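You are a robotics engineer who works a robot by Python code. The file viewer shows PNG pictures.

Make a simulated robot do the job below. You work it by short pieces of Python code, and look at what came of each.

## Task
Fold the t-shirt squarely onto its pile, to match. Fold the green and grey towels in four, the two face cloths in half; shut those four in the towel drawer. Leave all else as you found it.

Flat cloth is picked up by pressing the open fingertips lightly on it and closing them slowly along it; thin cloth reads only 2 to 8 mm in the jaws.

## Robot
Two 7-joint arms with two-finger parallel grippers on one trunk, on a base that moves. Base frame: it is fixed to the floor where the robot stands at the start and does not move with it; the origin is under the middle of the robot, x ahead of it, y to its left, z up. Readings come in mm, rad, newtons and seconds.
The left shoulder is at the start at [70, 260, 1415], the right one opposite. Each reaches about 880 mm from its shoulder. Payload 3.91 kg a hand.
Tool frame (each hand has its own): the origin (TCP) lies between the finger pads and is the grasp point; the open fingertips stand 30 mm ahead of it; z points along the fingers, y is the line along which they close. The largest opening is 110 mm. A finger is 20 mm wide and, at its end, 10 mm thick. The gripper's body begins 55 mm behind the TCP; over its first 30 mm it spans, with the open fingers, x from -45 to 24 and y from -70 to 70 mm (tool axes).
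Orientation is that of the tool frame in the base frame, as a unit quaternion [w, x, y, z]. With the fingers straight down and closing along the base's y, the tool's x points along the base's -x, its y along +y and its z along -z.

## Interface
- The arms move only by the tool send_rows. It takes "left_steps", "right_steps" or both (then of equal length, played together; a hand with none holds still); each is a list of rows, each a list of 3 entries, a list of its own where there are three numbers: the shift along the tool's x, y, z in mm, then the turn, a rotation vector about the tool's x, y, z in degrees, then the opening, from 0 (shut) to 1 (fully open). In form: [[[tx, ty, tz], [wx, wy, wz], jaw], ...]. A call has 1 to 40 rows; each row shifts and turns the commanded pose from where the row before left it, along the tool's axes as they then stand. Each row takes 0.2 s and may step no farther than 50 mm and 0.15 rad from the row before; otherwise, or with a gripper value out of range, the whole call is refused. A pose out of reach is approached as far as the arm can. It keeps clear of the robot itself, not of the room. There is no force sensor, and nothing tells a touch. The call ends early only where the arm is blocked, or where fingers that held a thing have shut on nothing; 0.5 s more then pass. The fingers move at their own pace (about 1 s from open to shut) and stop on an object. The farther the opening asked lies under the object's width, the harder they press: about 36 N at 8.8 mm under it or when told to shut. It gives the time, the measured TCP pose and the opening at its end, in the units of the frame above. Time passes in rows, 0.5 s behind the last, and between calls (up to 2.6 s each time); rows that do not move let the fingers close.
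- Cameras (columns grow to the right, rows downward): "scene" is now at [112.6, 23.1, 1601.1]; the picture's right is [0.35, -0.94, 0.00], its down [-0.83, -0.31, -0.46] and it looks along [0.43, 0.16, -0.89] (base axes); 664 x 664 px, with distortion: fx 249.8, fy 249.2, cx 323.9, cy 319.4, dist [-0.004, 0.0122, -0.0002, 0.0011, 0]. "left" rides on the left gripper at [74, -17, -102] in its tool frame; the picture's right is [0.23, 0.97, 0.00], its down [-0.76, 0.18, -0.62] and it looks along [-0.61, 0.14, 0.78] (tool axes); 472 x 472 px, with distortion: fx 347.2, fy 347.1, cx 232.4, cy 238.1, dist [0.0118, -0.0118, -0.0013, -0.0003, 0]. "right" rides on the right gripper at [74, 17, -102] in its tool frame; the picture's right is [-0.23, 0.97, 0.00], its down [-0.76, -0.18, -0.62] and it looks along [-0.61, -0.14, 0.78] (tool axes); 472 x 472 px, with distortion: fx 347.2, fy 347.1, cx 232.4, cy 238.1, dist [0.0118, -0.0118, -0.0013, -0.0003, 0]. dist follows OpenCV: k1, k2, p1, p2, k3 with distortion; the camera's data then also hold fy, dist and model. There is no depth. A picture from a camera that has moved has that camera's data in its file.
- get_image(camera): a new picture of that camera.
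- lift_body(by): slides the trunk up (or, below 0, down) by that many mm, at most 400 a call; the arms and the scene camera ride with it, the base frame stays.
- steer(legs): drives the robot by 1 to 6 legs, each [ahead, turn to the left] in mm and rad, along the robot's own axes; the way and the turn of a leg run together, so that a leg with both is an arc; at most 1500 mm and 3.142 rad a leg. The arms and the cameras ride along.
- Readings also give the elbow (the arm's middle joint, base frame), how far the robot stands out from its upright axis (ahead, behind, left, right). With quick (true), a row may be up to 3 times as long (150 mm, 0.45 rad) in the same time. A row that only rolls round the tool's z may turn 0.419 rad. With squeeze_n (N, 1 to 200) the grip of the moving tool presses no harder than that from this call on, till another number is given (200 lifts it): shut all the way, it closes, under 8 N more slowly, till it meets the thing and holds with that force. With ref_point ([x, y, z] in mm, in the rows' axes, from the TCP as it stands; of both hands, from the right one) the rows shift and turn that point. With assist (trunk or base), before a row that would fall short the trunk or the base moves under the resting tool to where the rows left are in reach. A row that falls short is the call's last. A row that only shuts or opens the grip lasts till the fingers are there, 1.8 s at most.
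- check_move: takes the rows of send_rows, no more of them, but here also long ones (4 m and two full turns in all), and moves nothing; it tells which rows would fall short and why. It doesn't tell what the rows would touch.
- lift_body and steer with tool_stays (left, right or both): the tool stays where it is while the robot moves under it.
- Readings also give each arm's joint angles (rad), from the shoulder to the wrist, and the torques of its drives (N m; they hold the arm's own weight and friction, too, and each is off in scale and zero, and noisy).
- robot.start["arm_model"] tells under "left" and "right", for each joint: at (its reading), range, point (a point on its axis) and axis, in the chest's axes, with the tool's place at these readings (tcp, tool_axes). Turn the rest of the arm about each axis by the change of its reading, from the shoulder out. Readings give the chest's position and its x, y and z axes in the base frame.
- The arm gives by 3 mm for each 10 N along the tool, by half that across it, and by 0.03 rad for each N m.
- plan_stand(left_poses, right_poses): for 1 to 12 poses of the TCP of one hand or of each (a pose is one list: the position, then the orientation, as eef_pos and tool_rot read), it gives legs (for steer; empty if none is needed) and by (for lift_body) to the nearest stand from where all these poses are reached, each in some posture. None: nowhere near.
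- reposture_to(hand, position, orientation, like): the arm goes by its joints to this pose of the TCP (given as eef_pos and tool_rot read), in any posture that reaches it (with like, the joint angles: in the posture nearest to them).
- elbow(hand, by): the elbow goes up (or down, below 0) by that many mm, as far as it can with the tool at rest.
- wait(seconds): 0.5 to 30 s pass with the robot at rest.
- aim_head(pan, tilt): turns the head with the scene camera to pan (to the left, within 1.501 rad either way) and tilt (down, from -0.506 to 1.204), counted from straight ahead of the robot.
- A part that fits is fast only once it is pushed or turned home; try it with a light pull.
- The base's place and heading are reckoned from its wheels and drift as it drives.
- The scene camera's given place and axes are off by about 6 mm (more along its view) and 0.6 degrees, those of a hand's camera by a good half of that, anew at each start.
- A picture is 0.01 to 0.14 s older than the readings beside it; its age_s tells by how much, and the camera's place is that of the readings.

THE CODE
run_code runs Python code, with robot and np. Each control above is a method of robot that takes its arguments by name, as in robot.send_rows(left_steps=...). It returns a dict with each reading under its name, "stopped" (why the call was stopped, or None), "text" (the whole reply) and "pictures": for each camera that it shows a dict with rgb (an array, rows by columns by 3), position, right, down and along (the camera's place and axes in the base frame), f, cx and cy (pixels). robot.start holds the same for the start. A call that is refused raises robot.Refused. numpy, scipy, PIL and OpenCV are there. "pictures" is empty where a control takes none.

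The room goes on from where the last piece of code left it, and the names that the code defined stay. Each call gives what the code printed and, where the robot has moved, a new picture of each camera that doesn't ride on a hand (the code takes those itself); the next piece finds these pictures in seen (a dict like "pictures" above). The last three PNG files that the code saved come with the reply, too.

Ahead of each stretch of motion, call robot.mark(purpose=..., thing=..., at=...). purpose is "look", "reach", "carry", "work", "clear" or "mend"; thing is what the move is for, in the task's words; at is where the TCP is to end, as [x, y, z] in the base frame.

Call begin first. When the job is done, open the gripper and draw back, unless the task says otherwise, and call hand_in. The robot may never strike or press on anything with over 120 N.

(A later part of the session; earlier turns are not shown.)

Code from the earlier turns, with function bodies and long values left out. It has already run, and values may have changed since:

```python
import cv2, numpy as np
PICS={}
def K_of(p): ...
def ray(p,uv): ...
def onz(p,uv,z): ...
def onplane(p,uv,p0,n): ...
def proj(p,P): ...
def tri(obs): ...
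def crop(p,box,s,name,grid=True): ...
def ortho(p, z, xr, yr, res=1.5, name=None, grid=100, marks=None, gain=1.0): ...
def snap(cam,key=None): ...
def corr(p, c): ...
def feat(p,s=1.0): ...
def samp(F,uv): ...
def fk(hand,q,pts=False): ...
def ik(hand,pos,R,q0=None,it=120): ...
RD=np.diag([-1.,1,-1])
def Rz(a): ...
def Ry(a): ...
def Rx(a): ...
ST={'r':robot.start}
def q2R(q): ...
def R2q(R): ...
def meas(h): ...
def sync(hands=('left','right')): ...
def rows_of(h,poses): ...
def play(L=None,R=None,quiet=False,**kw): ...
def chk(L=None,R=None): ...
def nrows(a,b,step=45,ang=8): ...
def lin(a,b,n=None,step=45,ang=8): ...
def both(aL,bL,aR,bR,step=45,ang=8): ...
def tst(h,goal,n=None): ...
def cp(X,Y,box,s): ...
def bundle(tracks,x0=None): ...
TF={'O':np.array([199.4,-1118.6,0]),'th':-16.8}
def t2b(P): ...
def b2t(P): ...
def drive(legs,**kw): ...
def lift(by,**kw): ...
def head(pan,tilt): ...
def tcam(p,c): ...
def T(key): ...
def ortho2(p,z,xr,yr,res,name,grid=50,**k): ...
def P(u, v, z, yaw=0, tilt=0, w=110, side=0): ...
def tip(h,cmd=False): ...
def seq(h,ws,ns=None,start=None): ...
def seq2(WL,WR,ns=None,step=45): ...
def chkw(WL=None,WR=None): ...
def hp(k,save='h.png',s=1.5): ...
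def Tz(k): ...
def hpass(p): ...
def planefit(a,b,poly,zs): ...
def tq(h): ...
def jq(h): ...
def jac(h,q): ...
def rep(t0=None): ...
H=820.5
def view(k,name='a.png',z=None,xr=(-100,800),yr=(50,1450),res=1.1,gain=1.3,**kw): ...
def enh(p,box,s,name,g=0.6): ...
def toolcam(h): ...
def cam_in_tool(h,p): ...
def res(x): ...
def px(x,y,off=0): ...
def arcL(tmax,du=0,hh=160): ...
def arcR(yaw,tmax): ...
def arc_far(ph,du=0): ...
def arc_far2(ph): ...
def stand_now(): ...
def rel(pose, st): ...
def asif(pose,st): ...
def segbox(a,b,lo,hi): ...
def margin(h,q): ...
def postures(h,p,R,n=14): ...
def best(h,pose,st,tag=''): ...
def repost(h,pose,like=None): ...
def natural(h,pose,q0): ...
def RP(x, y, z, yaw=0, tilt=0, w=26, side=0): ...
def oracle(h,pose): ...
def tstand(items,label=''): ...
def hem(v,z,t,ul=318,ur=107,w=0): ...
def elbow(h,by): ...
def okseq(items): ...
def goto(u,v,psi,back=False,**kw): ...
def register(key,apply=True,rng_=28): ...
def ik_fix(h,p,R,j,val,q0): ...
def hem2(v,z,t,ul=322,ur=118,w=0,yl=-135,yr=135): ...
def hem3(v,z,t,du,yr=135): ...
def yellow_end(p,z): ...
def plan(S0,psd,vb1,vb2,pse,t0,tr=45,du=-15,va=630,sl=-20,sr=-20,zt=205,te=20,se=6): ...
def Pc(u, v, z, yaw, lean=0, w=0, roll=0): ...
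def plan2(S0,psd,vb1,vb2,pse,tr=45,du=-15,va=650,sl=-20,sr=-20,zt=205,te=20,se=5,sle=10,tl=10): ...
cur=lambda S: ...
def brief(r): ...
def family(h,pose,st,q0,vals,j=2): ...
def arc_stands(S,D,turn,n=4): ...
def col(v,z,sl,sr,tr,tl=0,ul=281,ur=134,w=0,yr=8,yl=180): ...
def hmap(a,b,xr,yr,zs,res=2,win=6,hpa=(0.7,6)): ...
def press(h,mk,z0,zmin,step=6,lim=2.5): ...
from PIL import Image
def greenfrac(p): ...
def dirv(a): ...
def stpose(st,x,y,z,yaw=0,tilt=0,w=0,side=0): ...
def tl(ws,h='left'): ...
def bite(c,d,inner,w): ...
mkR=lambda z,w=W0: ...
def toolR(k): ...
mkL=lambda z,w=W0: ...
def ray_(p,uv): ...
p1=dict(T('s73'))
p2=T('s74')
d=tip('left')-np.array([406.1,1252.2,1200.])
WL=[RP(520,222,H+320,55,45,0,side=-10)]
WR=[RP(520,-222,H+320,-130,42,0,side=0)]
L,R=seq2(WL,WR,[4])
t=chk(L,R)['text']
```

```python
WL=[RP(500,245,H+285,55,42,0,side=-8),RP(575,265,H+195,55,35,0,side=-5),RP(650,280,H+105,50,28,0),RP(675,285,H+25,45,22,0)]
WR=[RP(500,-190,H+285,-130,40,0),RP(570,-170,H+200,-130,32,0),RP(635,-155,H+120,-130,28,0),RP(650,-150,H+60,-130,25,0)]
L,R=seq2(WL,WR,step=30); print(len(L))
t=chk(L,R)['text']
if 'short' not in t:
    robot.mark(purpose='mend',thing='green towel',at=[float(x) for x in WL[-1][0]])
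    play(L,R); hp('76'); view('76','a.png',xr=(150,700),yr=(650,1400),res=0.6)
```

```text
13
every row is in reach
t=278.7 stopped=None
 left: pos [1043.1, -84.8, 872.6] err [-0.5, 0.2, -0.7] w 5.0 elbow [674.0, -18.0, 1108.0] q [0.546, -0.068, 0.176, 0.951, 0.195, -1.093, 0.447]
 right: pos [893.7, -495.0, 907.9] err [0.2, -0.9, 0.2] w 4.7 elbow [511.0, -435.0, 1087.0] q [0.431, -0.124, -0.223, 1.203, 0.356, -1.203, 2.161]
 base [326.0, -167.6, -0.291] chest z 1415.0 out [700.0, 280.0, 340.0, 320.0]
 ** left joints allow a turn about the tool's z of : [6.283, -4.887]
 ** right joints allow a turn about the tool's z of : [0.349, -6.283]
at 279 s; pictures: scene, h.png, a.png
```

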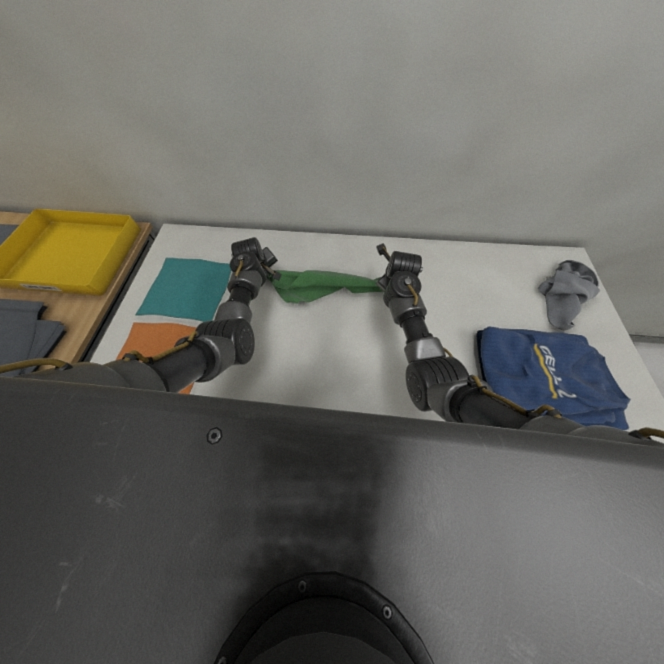

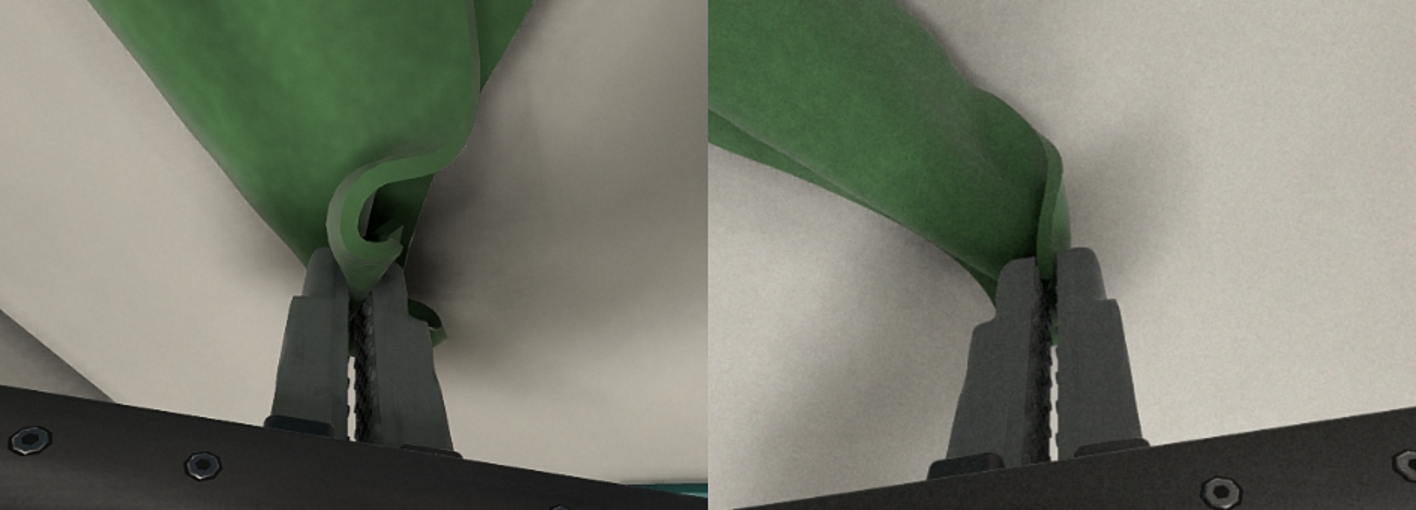

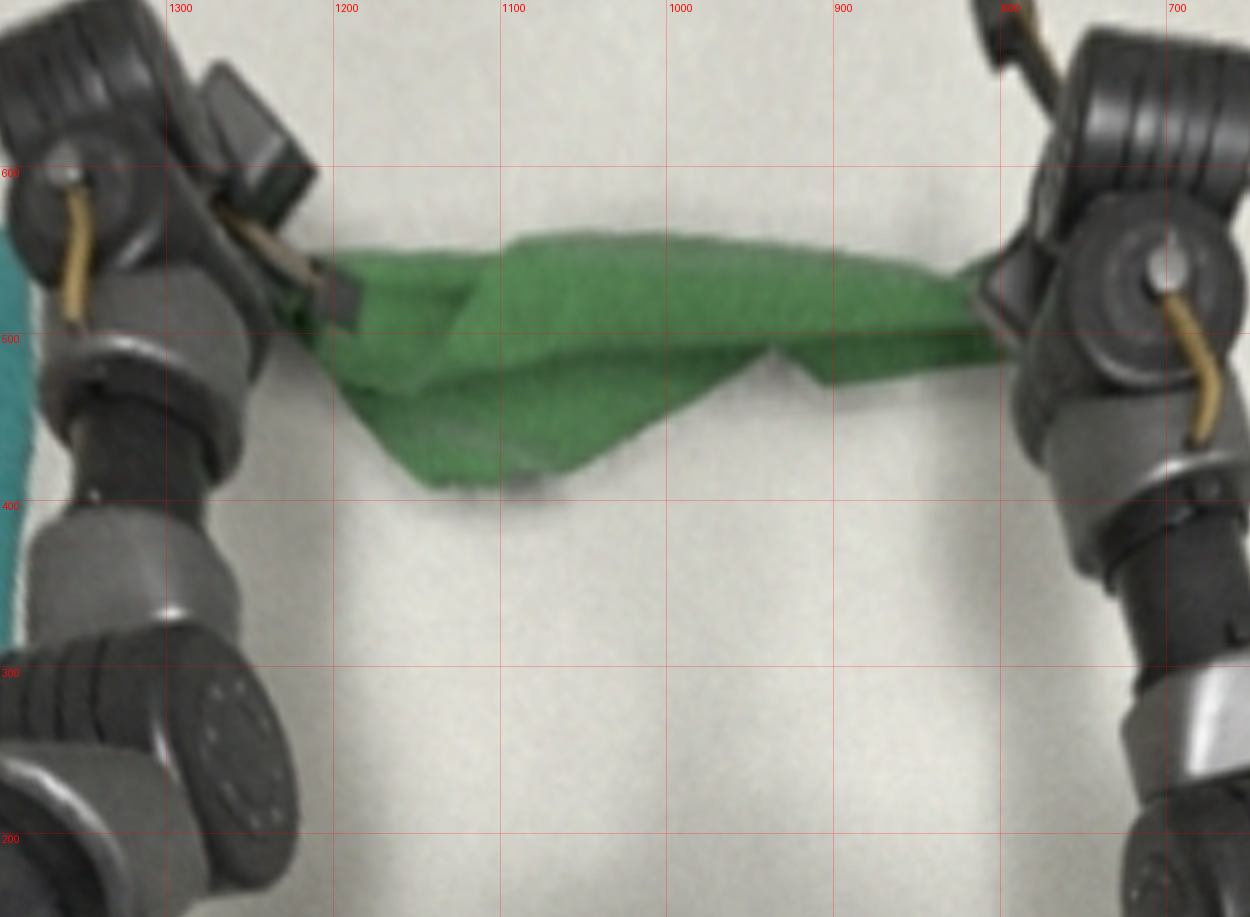

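```python
WL=[RP(675,285,H+28,45,22,40),RP(640,300,H+80,45,25,55),RP(560,300,H+180,45,40,70),RP(520,290,H+250,50,50,70,side=-15),RP(510,280,H+290,60,55,70,side=-30)]
WR=[RP(650,-150,H+62,-130,25,0),RP(645,-145,H+110,-125,28,0),RP(620,-110,H+300,-110,45,0),RP(600,-90,H+470,-95,62,0),RP(590,-80,H+590,-90,72,0)]
L,R=seq2(WL,WR,[3,2,None,None,None],step=42); print(len(L))
t=chk(L,R)['text']
if 'short' not in t:
    robot.mark(purpose='mend',thing='green towel',at=[float(x) for x in WR[-1][0]])
    play(L,R); hp('77'); PICS['s77']=snap('scene'); enh(PICS['s77'],(280,110,480,330),5,'a.png',0.8)
```

```text
17
every row is in reach
t=286.3 stopped=None
 left: pos [877.6, -25.0, 1125.3] err [-1.2, 0.2, -0.1] w 69.8 elbow [582.0, 272.0, 1120.0] q [0.072, 0.648, 0.155, 2.199, -1.152, -0.442, 2.515]
 right: pos [840.3, -405.3, 1420.7] err [-0.6, 0.0, 0.9] w 4.7 elbow [640.0, -606.0, 1304.0] q [1.222, 0.265, -1.031, 2.232, 0.248, -2.005, 2.393]
 base [326.0, -167.6, -0.291] chest z 1415.7 out [590.0, 280.0, 570.0, 410.0]
 ** left joints allow a turn about the tool's z of : [5.585, -0.524]
 ** right joints allow a turn about the tool's z of : [0.524, -1.92]
at 287 s; pictures: scene, h.png, a.png
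```

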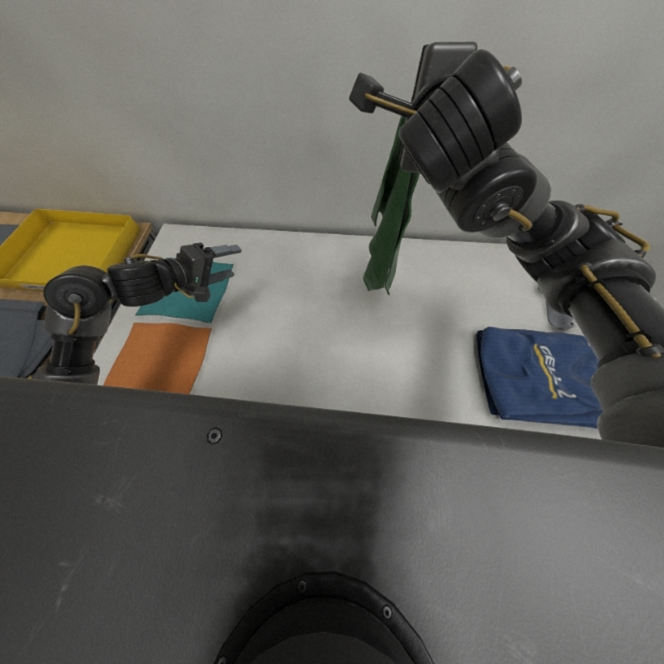

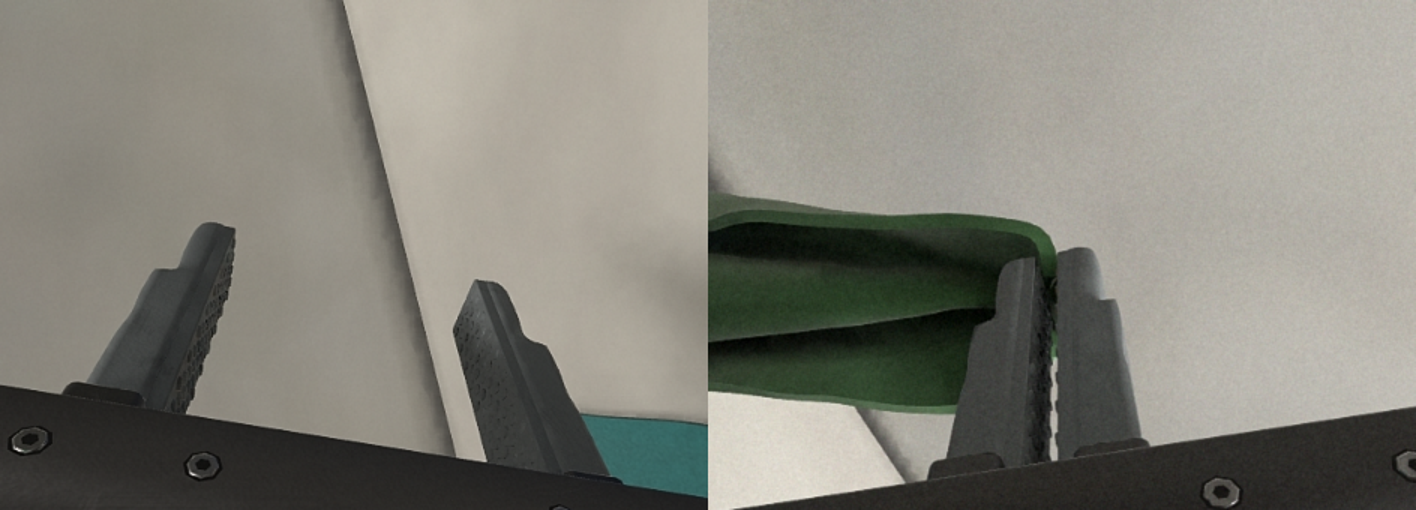

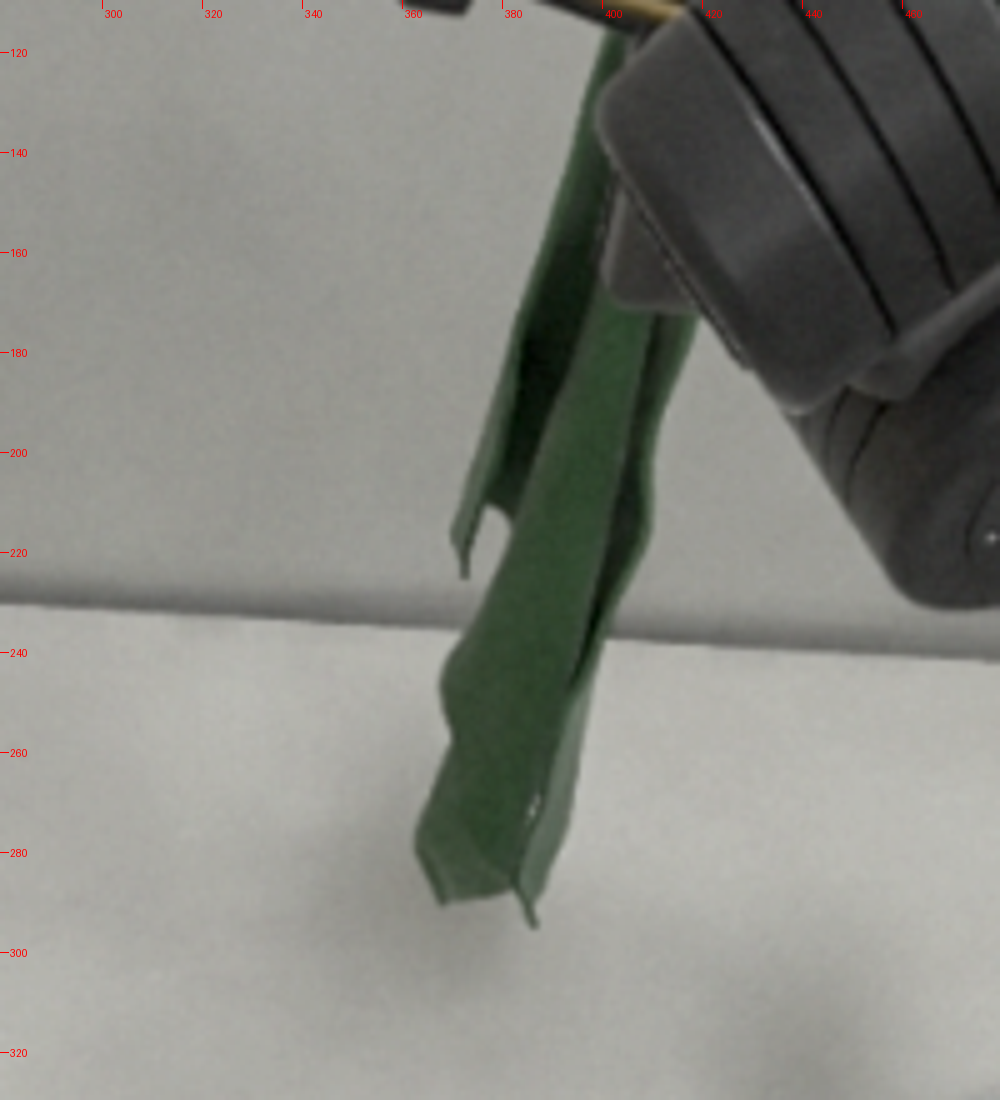

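```python
def t2r(X):
    n=stand_now(); M=Rz(n[2]); return np.append((M.T@(np.array([X[0]-n[0],X[1]-n[1],0])))[:2],X[2])
p=T('s77'); print('grip',t2r(tip('right')).round())
for z in (1100,1120,1140,1160): print(z,t2r(onz(p,(372.3,225),z)[0]).round())
for z in (840,880,920): print(z,t2r(onz(p,(368,290),z)[0]).round(),t2r(onz(p,(387,295),z)[0]).round())
Image.fromarray(np.hstack([PICS['l77']['rgb'],PICS['r77']['rgb']])).resize((1416,708)).save('h.png')
```

```text
grip [ 589.  -80. 1411.]
1100 [ 675.  -62. 1100.]
1120 [ 653.  -60. 1120.]
1140 [ 631.  -57. 1140.]
1160 [ 609.  -54. 1160.]
840 [634. -89. 840.] [ 620. -158.  840.]
880 [607. -84. 880.] [ 593. -149.  880.]
920 [580. -79. 920.] [ 567. -140.  920.]
at 287 s; pictures: h.png
```

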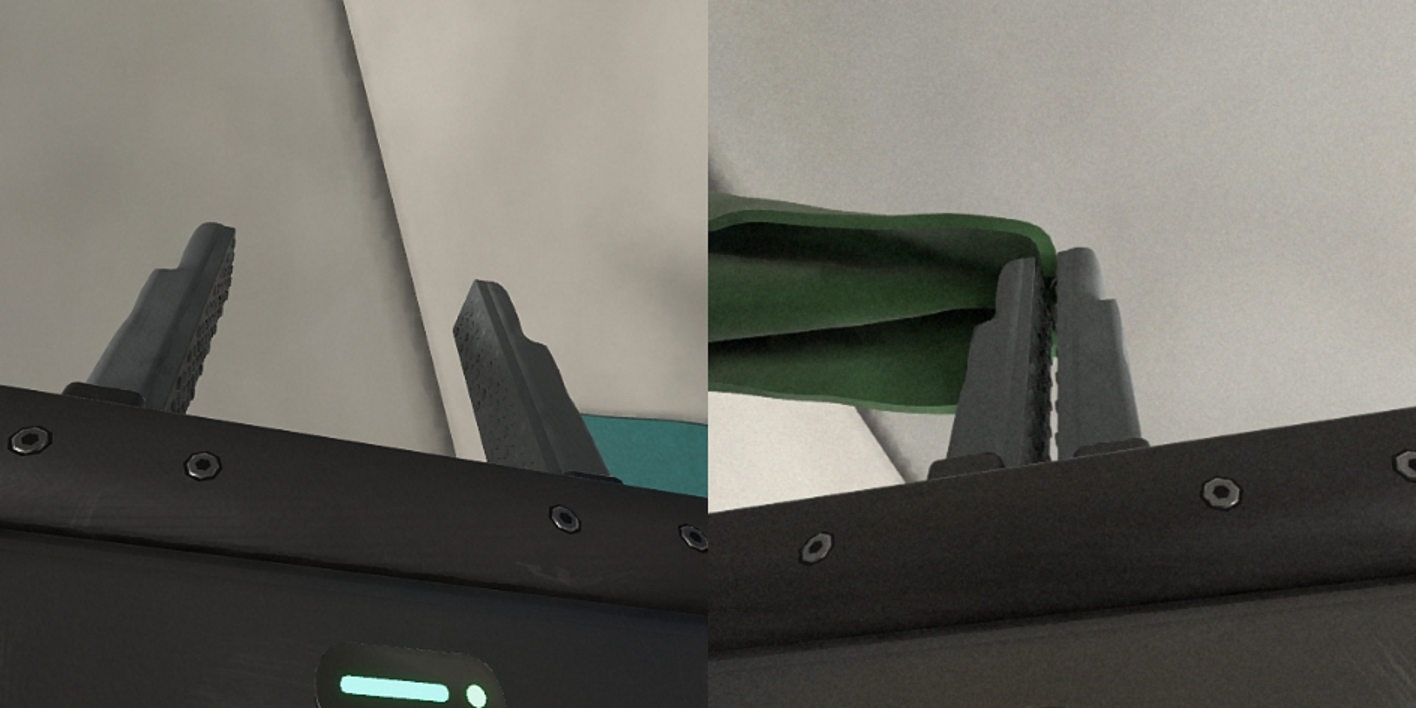

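```python
def RA(x,y,z,az=0,tilt=90,yaw=0,w=0):
    n=stand_now(); c=t2b([n[0],n[1],0]); M=Rz(n[2]+TF['th'])
    R=M@Rz(az)@Ry(-tilt)@Rz(yaw)@RD
    return (c+M@np.array([x,y,z])-30*R[:,2],R,w/110)
for az in (-15,-25,-35):
  for y in (-56,-20):
    d=dirv(az)
    ws=[RA(520,150,1130,az-10,75,20,50),RA(650-120*d[0],y-120*d[1],1150,az,90,0,45),RA(650,y,1150,az,90,0,45)]
    print(az,y,tl(ws))
print(tl([RP(590,-44,H+590,-90,72,0)],'right'))
```

```text
-15 -56 OK
-15 -20 OK
-25 -56 OK
-25 -20 OK
-35 -56 OK
-35 -20 OK
OK
at 290 s; pictures: scene
```

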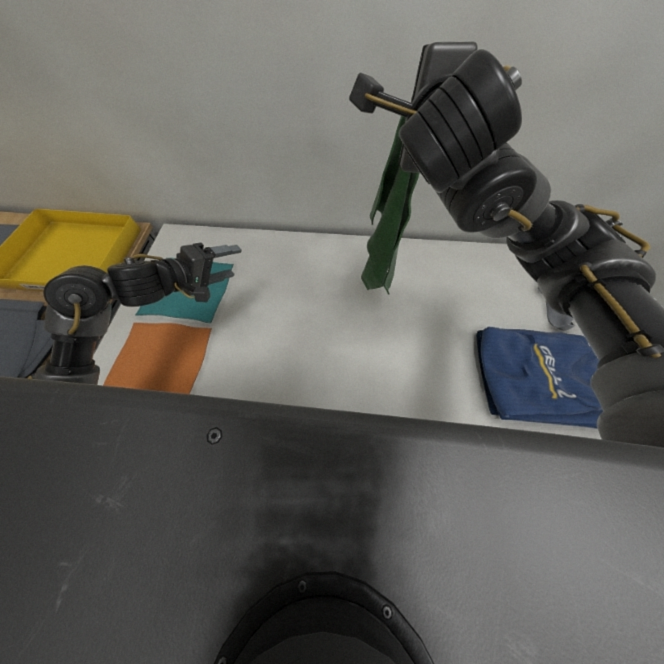

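```python
az=-25; d=dirv(az)
L=seq('left',[RA(520,150,1130,az-10,75,20,50),RA(630-110*d[0],-56-110*d[1],1150,az,90,0,45)])
if 'short' not in chk(L,None)['text']:
    robot.mark(purpose='reach',thing='green towel',at=[float(x) for x in RA(630,-56,1150,az)[0]])
    play(L,None); PICS['l78']=snap('left'); PICS['s78']=snap('scene'); enh(PICS['l78'],(0,0,472,340),2.5,'h.png',0.7); enh(PICS['s78'],(300,140,440,310),6,'a.png',0.8)
```

```text
every row is in reach
t=297.4 stopped=None
 left: pos [807.5, -308.3, 1149.5] err [-1.4, 0.6, -0.5] w 43.9 elbow [440.0, 3.0, 1041.0] q [-0.096, -0.138, -0.48, 2.058, 0.035, -0.459, -0.182]
 right: pos [840.2, -405.8, 1420.7] err [-0.7, -0.5, 0.9] w 4.7 elbow [640.0, -605.0, 1303.0] q [1.223, 0.264, -1.028, 2.232, 0.25, -2.007, 2.388]
 base [326.0, -167.6, -0.291] chest z 1414.4 out [590.0, 280.0, 320.0, 410.0]
 ** left joints allow a turn about the tool's z of : [2.967, 0.0]
at 298 s; pictures: scene, h.png, a.png
```

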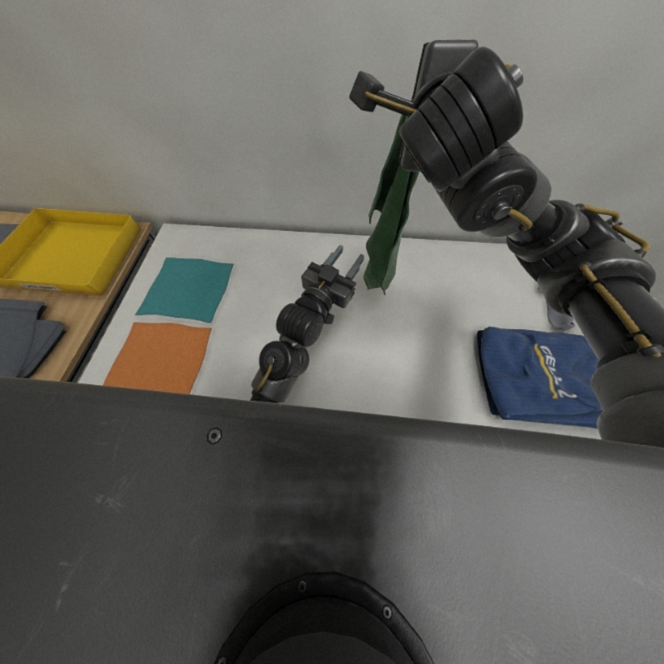

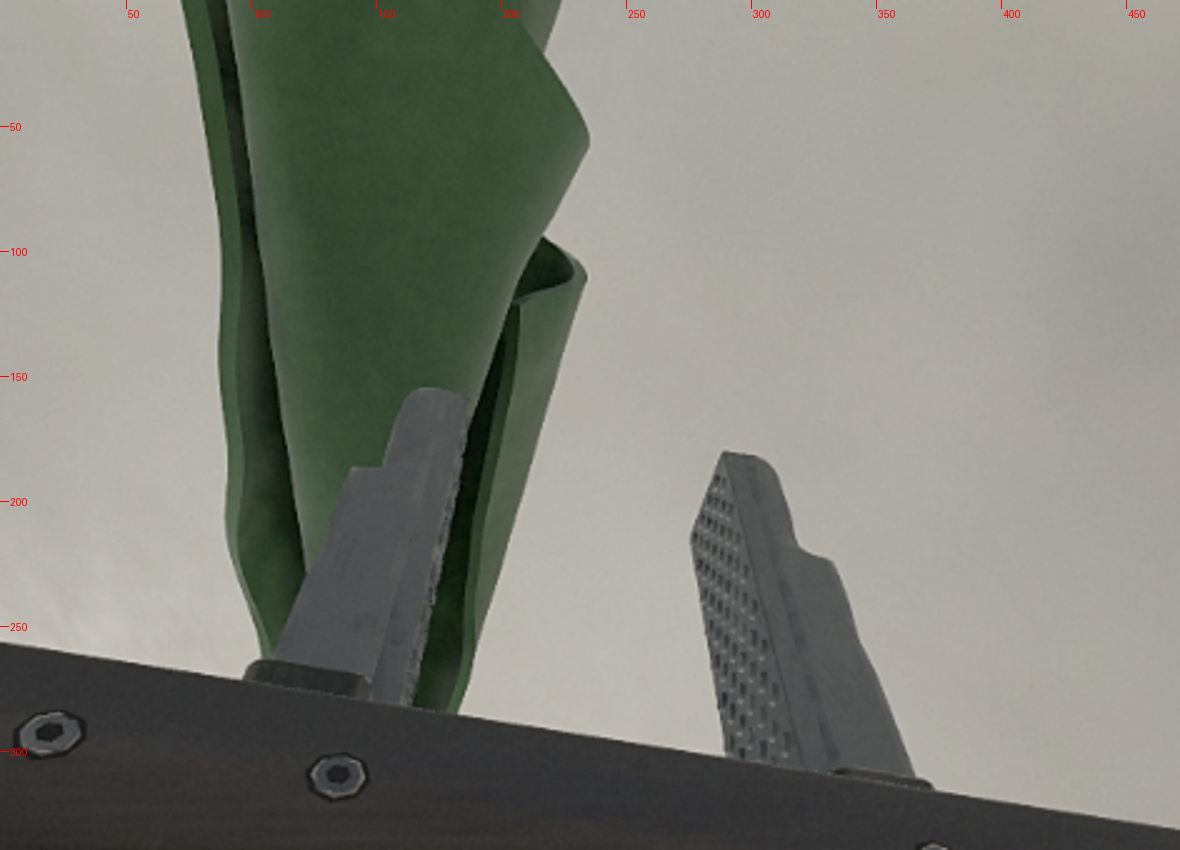

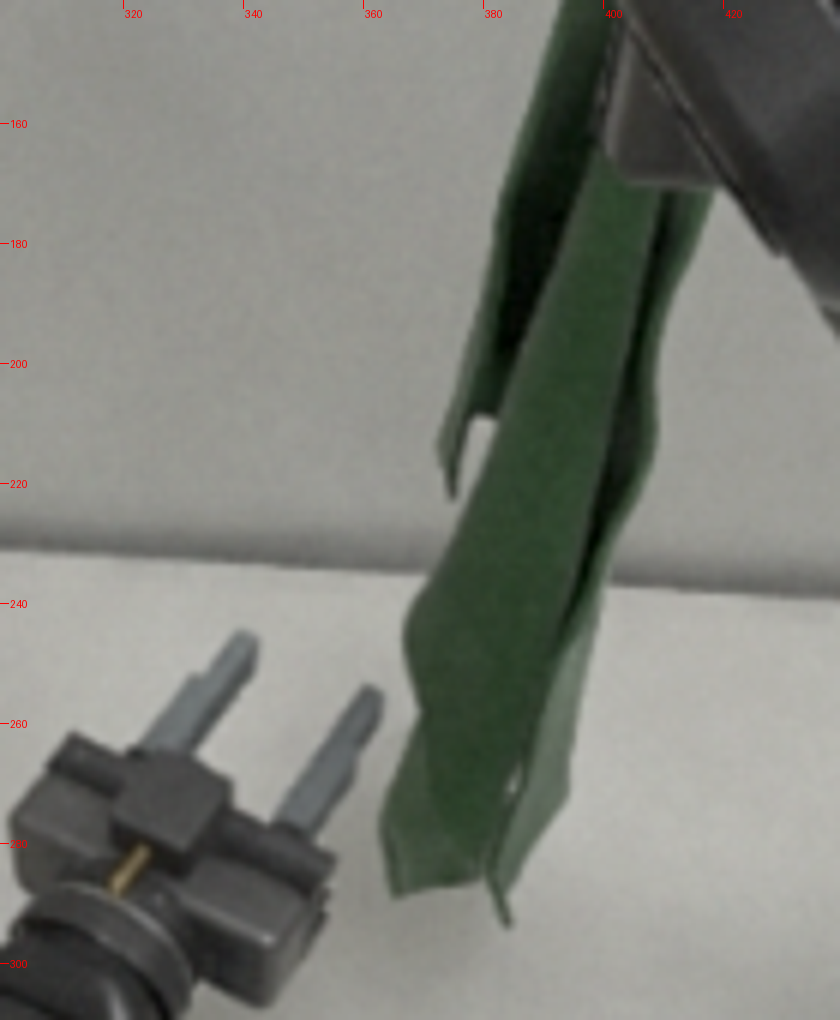

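```python
pl=T('l78');ps=T('s78')
for a,b in [((206,120),(374.7,222.5)),((233,110),(372.5,214)),((235,56),(366.5,246))]:
    X,r=tri([(pl,a),(ps,b)]); print(t2r(X).round(1),r)
print('tip',t2r(tip('left')).round(1), 'proj in scene',proj(ps,tip('left')))
for i in range(3):
    robot.wait(seconds=0.5) if False else None
PICS['l79']=snap('left'); PICS['s79']=snap('scene')
print(np.abs(PICS['l79']['rgb'].astype(int)-PICS['l78']['rgb']).mean())
enh(PICS['l79'],(150,60,290,200),7,'h.png',0.55)
```

```text
[ 613.7  -61.9 1160.6] [[5.0, 2.6], [1.4, 0.7]]
[ 645.7  -56.4 1158.4] [[4.6, 2.5], [1.4, 0.7]]
[ 586.   -45.3 1110.9] [[-2.5, -1.4], [-0.5, -0.3]]
tip [ 528.8   -9.3 1149.5] proj in scene [[352.101 251.251]]
2.6684621277410705
at 300 s; pictures: h.png
```

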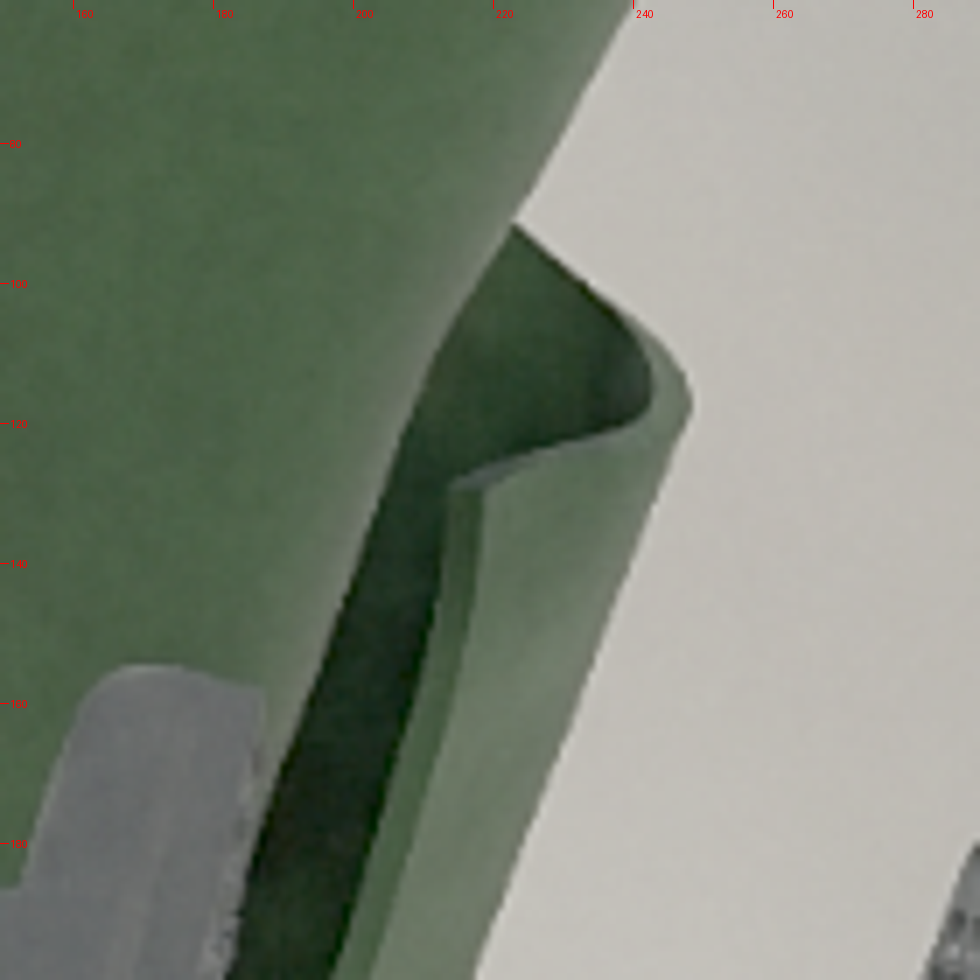

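```python
ST['r']=robot.wait(seconds=6)
PICS['l80']=snap('left'); PICS['s80']=snap('scene')
enh(PICS['l80'],(130,20,290,200),5,'h.png',0.55); enh(PICS['s80'],(350,170,420,260),10,'a.png',0.6)
```

```text
at 308 s; pictures: scene, h.png, a.png
```

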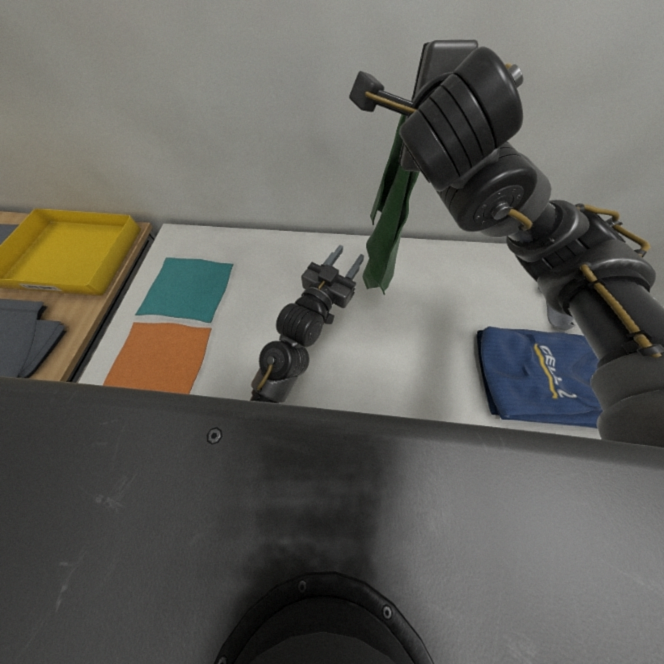

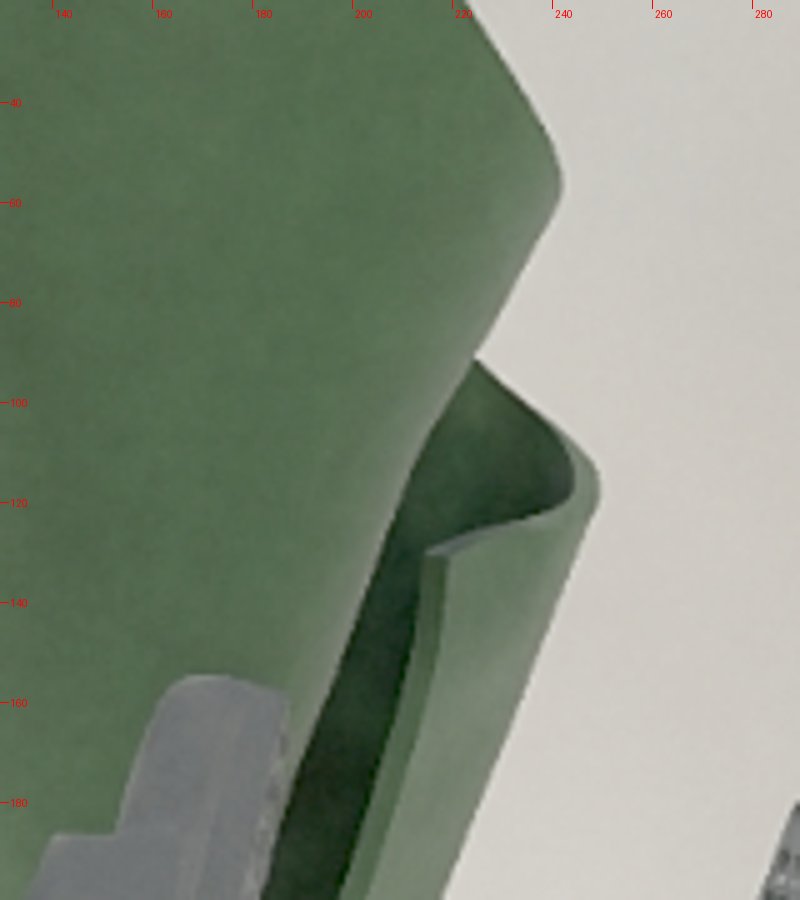

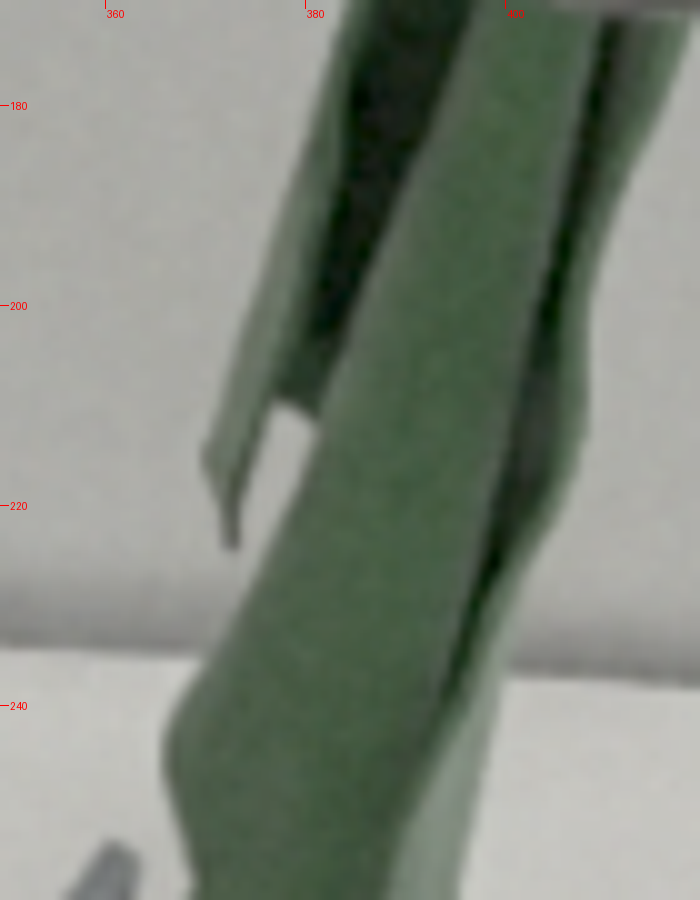

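```python
pl=T('l80');ps=T('s80')
for a,b in [((216.5,130),(372.5,224)),((249,117),(369.7,215.5)),((242,56),(365.8,245))]:
    X,r=tri([(pl,a),(ps,b)]); print(t2r(X).round(1),r)
# silhouettes of the bulge at the grasp height
for z in (1160,1175,1190):
    for nm,p,pts in (('l',pl,[(224,90),(211,113),(200,140),(190,165),(184,190)]),('s',ps,[(377,222),(381,212),(385,200),(389,190)])):
        print(z,nm,[t2r(onz(p,q,z)[0])[:2].round().tolist() for q in pts])
print('cam',t2r(pl['position']).round(),t2r(ps['position']).round())
```

```text
[ 608.3  -54.9 1161.9] [[0.8, 0.4], [0.2, 0.1]]
[ 642.7  -47.1 1157.5] [[-0.4, -0.2], [-0.1, -0.0]]
[ 589.6  -44.2 1110.5] [[-3.2, -1.7], [-0.6, -0.3]]
1160 l [[690.0, -90.0], [628.0, -71.0], [581.0, -53.0], [548.0, -41.0], [525.0, -31.0]]
1160 s [[619.0, -65.0], [655.0, -75.0], [701.0, -85.0], [741.0, -95.0]]
1175 l [[740.0, -111.0], [668.0, -88.0], [612.0, -68.0], [574.0, -54.0], [547.0, -42.0]]
1175 s [[601.0, -63.0], [637.0, -72.0], [681.0, -82.0], [720.0, -92.0]]
1190 l [[791.0, -132.0], [708.0, -106.0], [644.0, -83.0], [601.0, -67.0], [569.0, -52.0]]
1190 s [[584.0, -61.0], [618.0, -69.0], [661.0, -79.0], [699.0, -89.0]]
cam [ 398.   31. 1074.] [ 117.    6. 1602.]
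at 308 s; pictures: none, as the robot has not moved
```

```python
az=-22; d=dirv(az); nl=np.array([-d[1],d[0]]); K=np.array([608,-62.])
def gp(s,w,z=1176): q=K+d*s+nl*w/2; return RA(q[0],q[1],z,az,90,0,w)
L=seq('left',[gp(-40,40),gp(4,40)],[2,4])
if 'short' not in chk(L,None)['text']:
    play(L,None,quiet=True); PICS['l81']=snap('left'); PICS['s81']=snap('scene'); enh(PICS['l81'],(100,40,380,300),3.5,'h.png',0.6); enh(PICS['s81'],(340,170,420,260),10,'a.png',0.6)
```

```text
every row is in reach
at 310 s; pictures: scene, h.png, a.png
```

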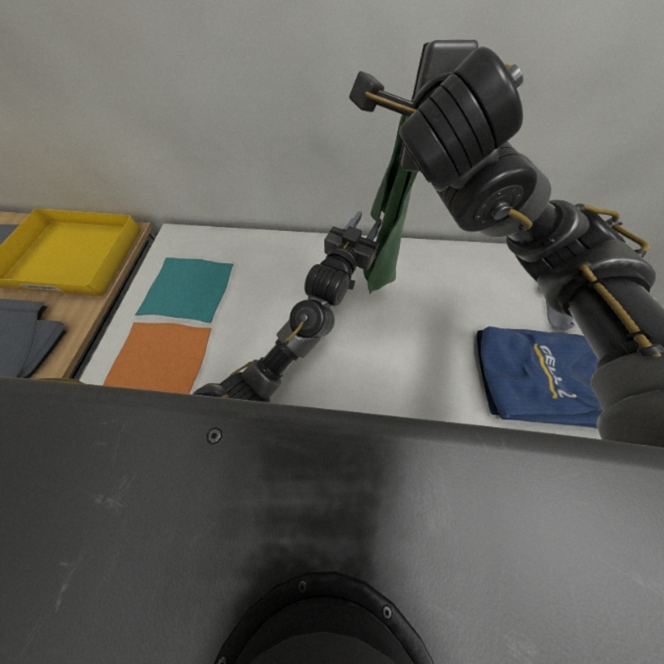

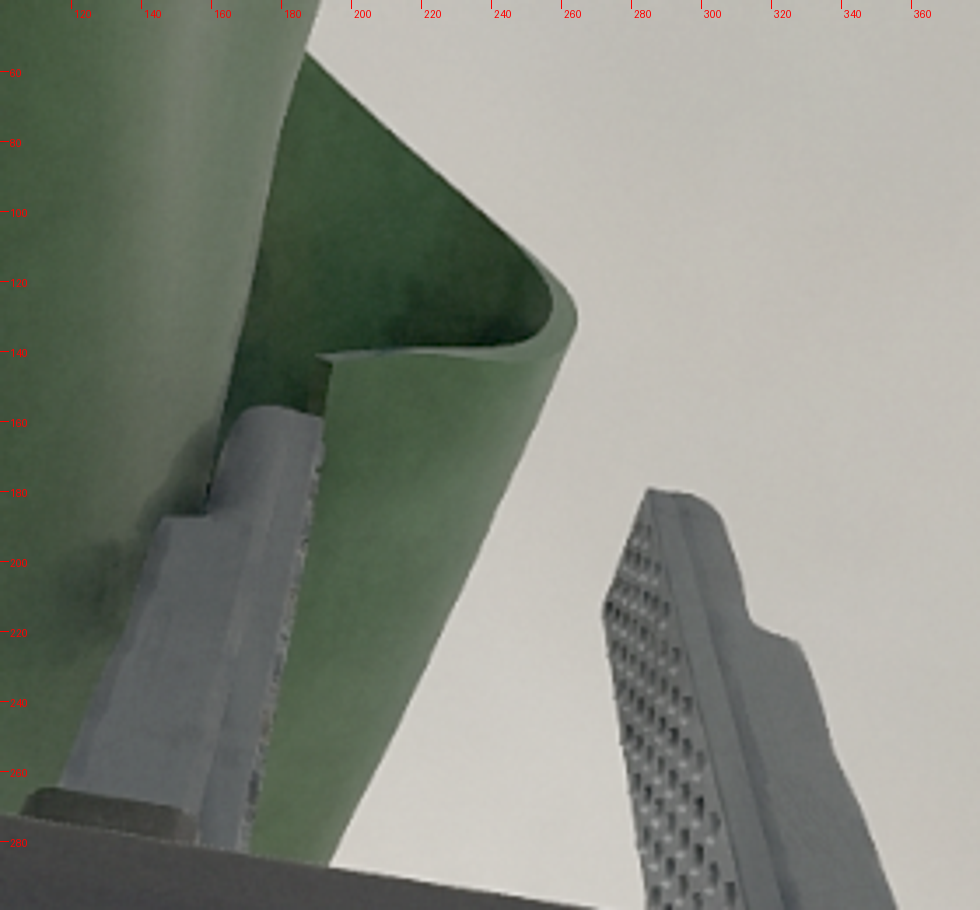

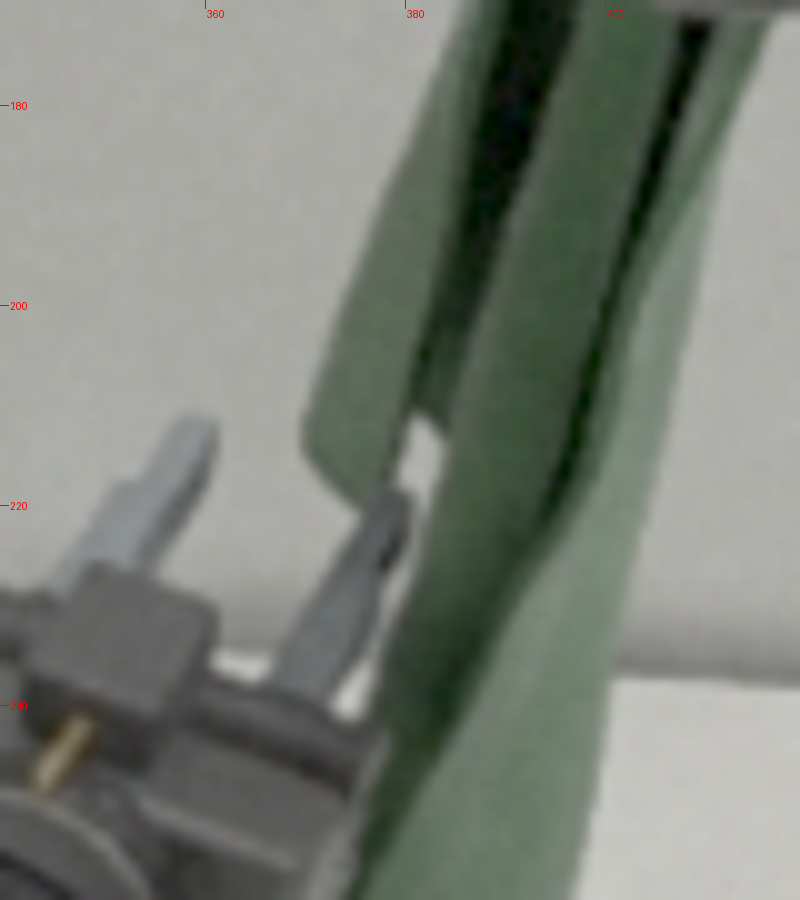

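```python
pl=T('l81');ps=T('s81')
def intool(h,X): p,R,w=meas(h); return R.T@(t2b(X)-p)
for z in (1158,1161,1164):
    X=onz(pl,(192,140),z)[0]; print(z,t2r(X).round(1),intool('left',X).round(1),proj(ps,X).round(1))
X,r=tri([(pl,(264,131)),(ps,(369.7,213.5))]); print(t2r(X).round(1),intool('left',X).round(1),r)
p,R,w=meas('left')
for q in [(10,-20,30),(-10,-20,30),(10,20,30),(-10,20,30)]:
    X=b2t(p+R@np.array(q,float)); print(q,proj(pl,X).round(1),proj(ps,X).round(1))
```

```text
1158 [ 609.5  -64.7 1158. ] [ 17.1 -21.9  29.5] [[376.4 225.2]]
1161 [ 615.8  -67.4 1161. ] [ 14.2 -22.   36.4] [[377.8 222.5]]
1164 [ 622.1  -70.1 1164. ] [ 11.2 -22.2  43.3] [[379.2 219.8]]
[ 648.9  -46.4 1158.4] [16.8  9.9 59.2] [[-1.7, -0.7], [-0.3, -0.1]]
(10, -20, 30) [[193.9 156.5]] [[376.3 222.5]]
(-10, -20, 30) [[186.9 196.4]] [[377.8 215.8]]
(10, 20, 30) [[284.8 175.8]] [[361.2 217.2]]
(-10, 20, 30) [[271.3 212.9]] [[362.2 210.4]]
at 310 s; pictures: none, as the robot has not moved
```

```python
def gq(K,az,w,z=1176):
    d=dirv(az); q=np.array(K,float)+np.array([-d[1],d[0]])*w/2; return RA(q[0],q[1],z,az,90,0,w)
K0=K+dirv(-22)*4; print(K0)
L=seq('left',[gq((608,-66),-52,44,1178)],[5])
if 'short' not in chk(L,None)['text']:
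    play(L,None,quiet=True); PICS['l82']=snap('left'); PICS['s82']=snap('scene'); enh(PICS['l82'],(100,40,380,300),3.5,'h.png',0.6); enh(PICS['s82'],(340,170,420,260),10,'a.png',0.6)
```

```text
[611.709 -63.498]
every row is in reach
at 313 s; pictures: scene, h.png, a.png
```

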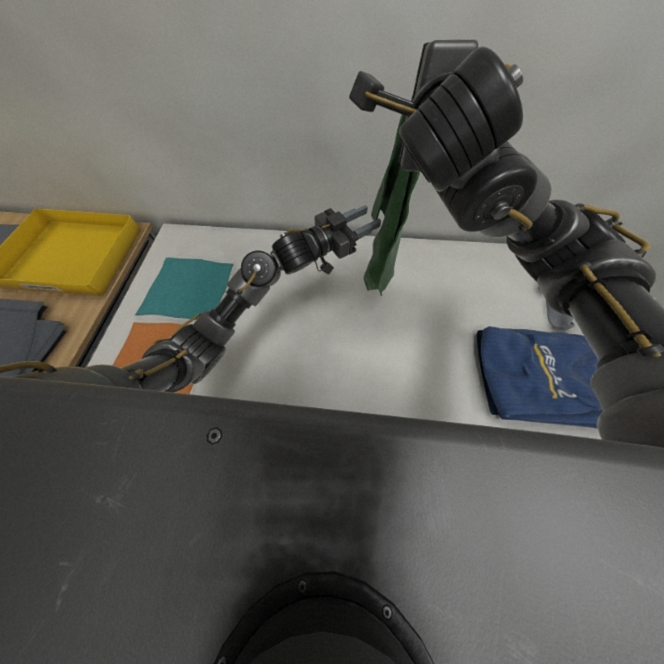

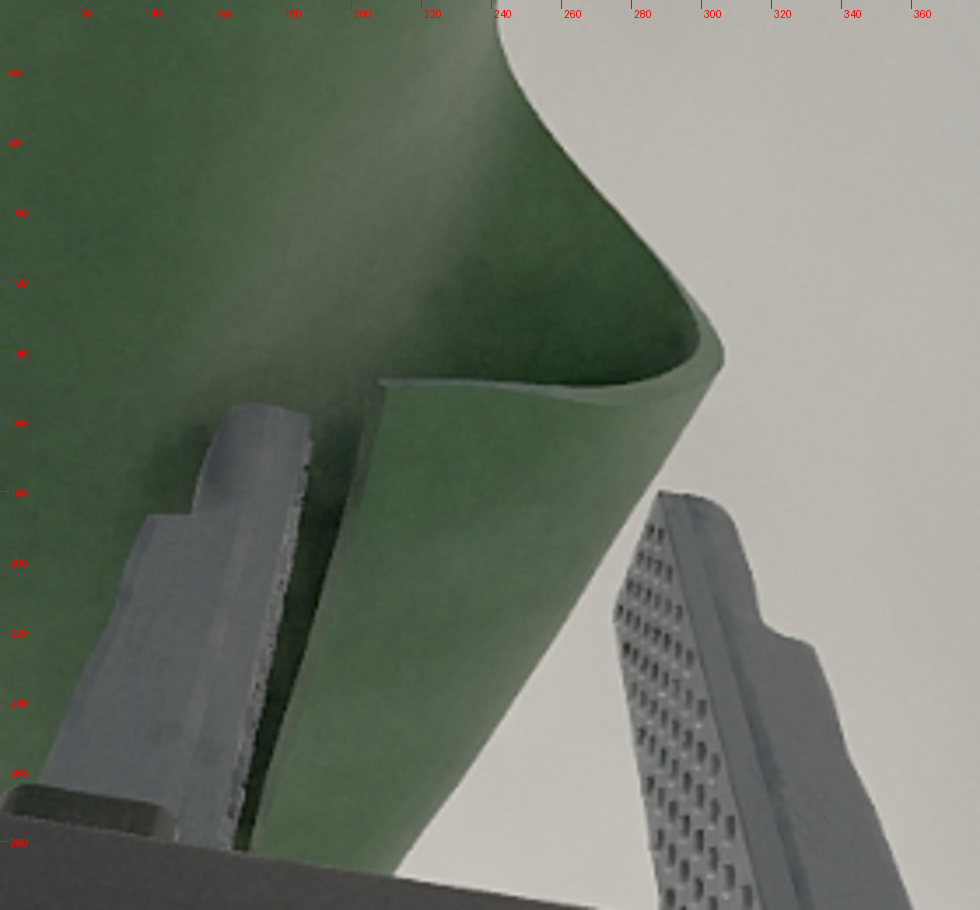

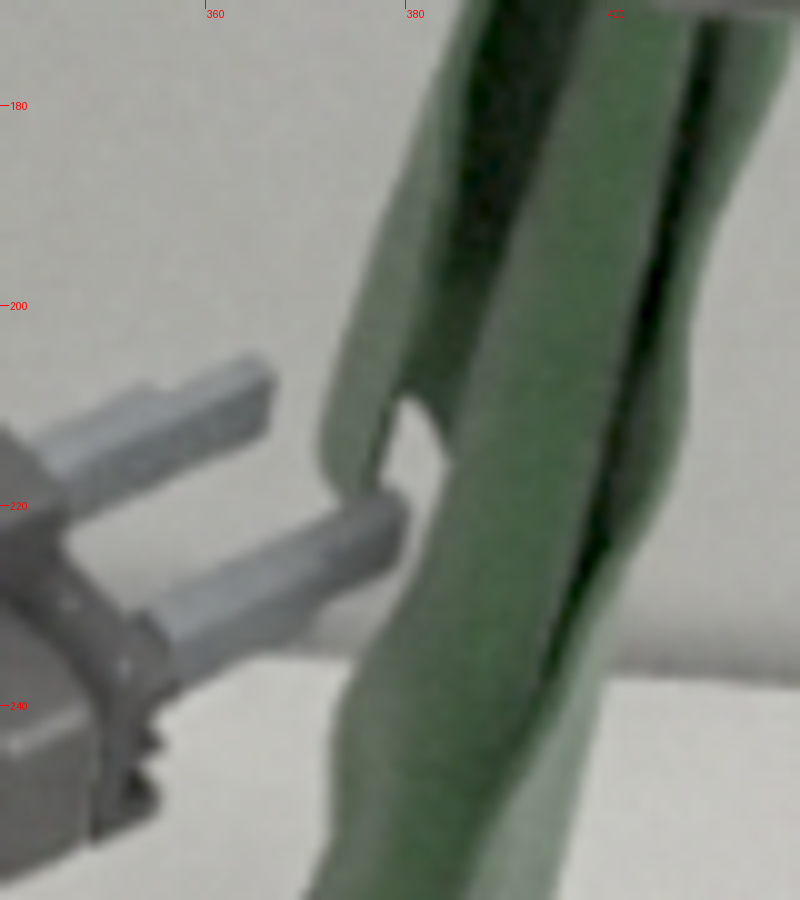

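```python
L=seq('left',[gq((618,-71),-48,46,1177),gq((632,-73),-32,46,1176),gq((643,-73),-20,44,1175)],[2,3,3])
if 'short' not in chk(L,None)['text']:
    play(L,None,quiet=True); PICS['l83']=snap('left'); PICS['s83']=snap('scene'); enh(PICS['l83'],(100,40,380,300),3.5,'h.png',0.6); enh(PICS['s83'],(340,170,420,260),10,'a.png',0.6)
```

```text
every row is in reach
at 318 s; pictures: scene, h.png, a.png
```

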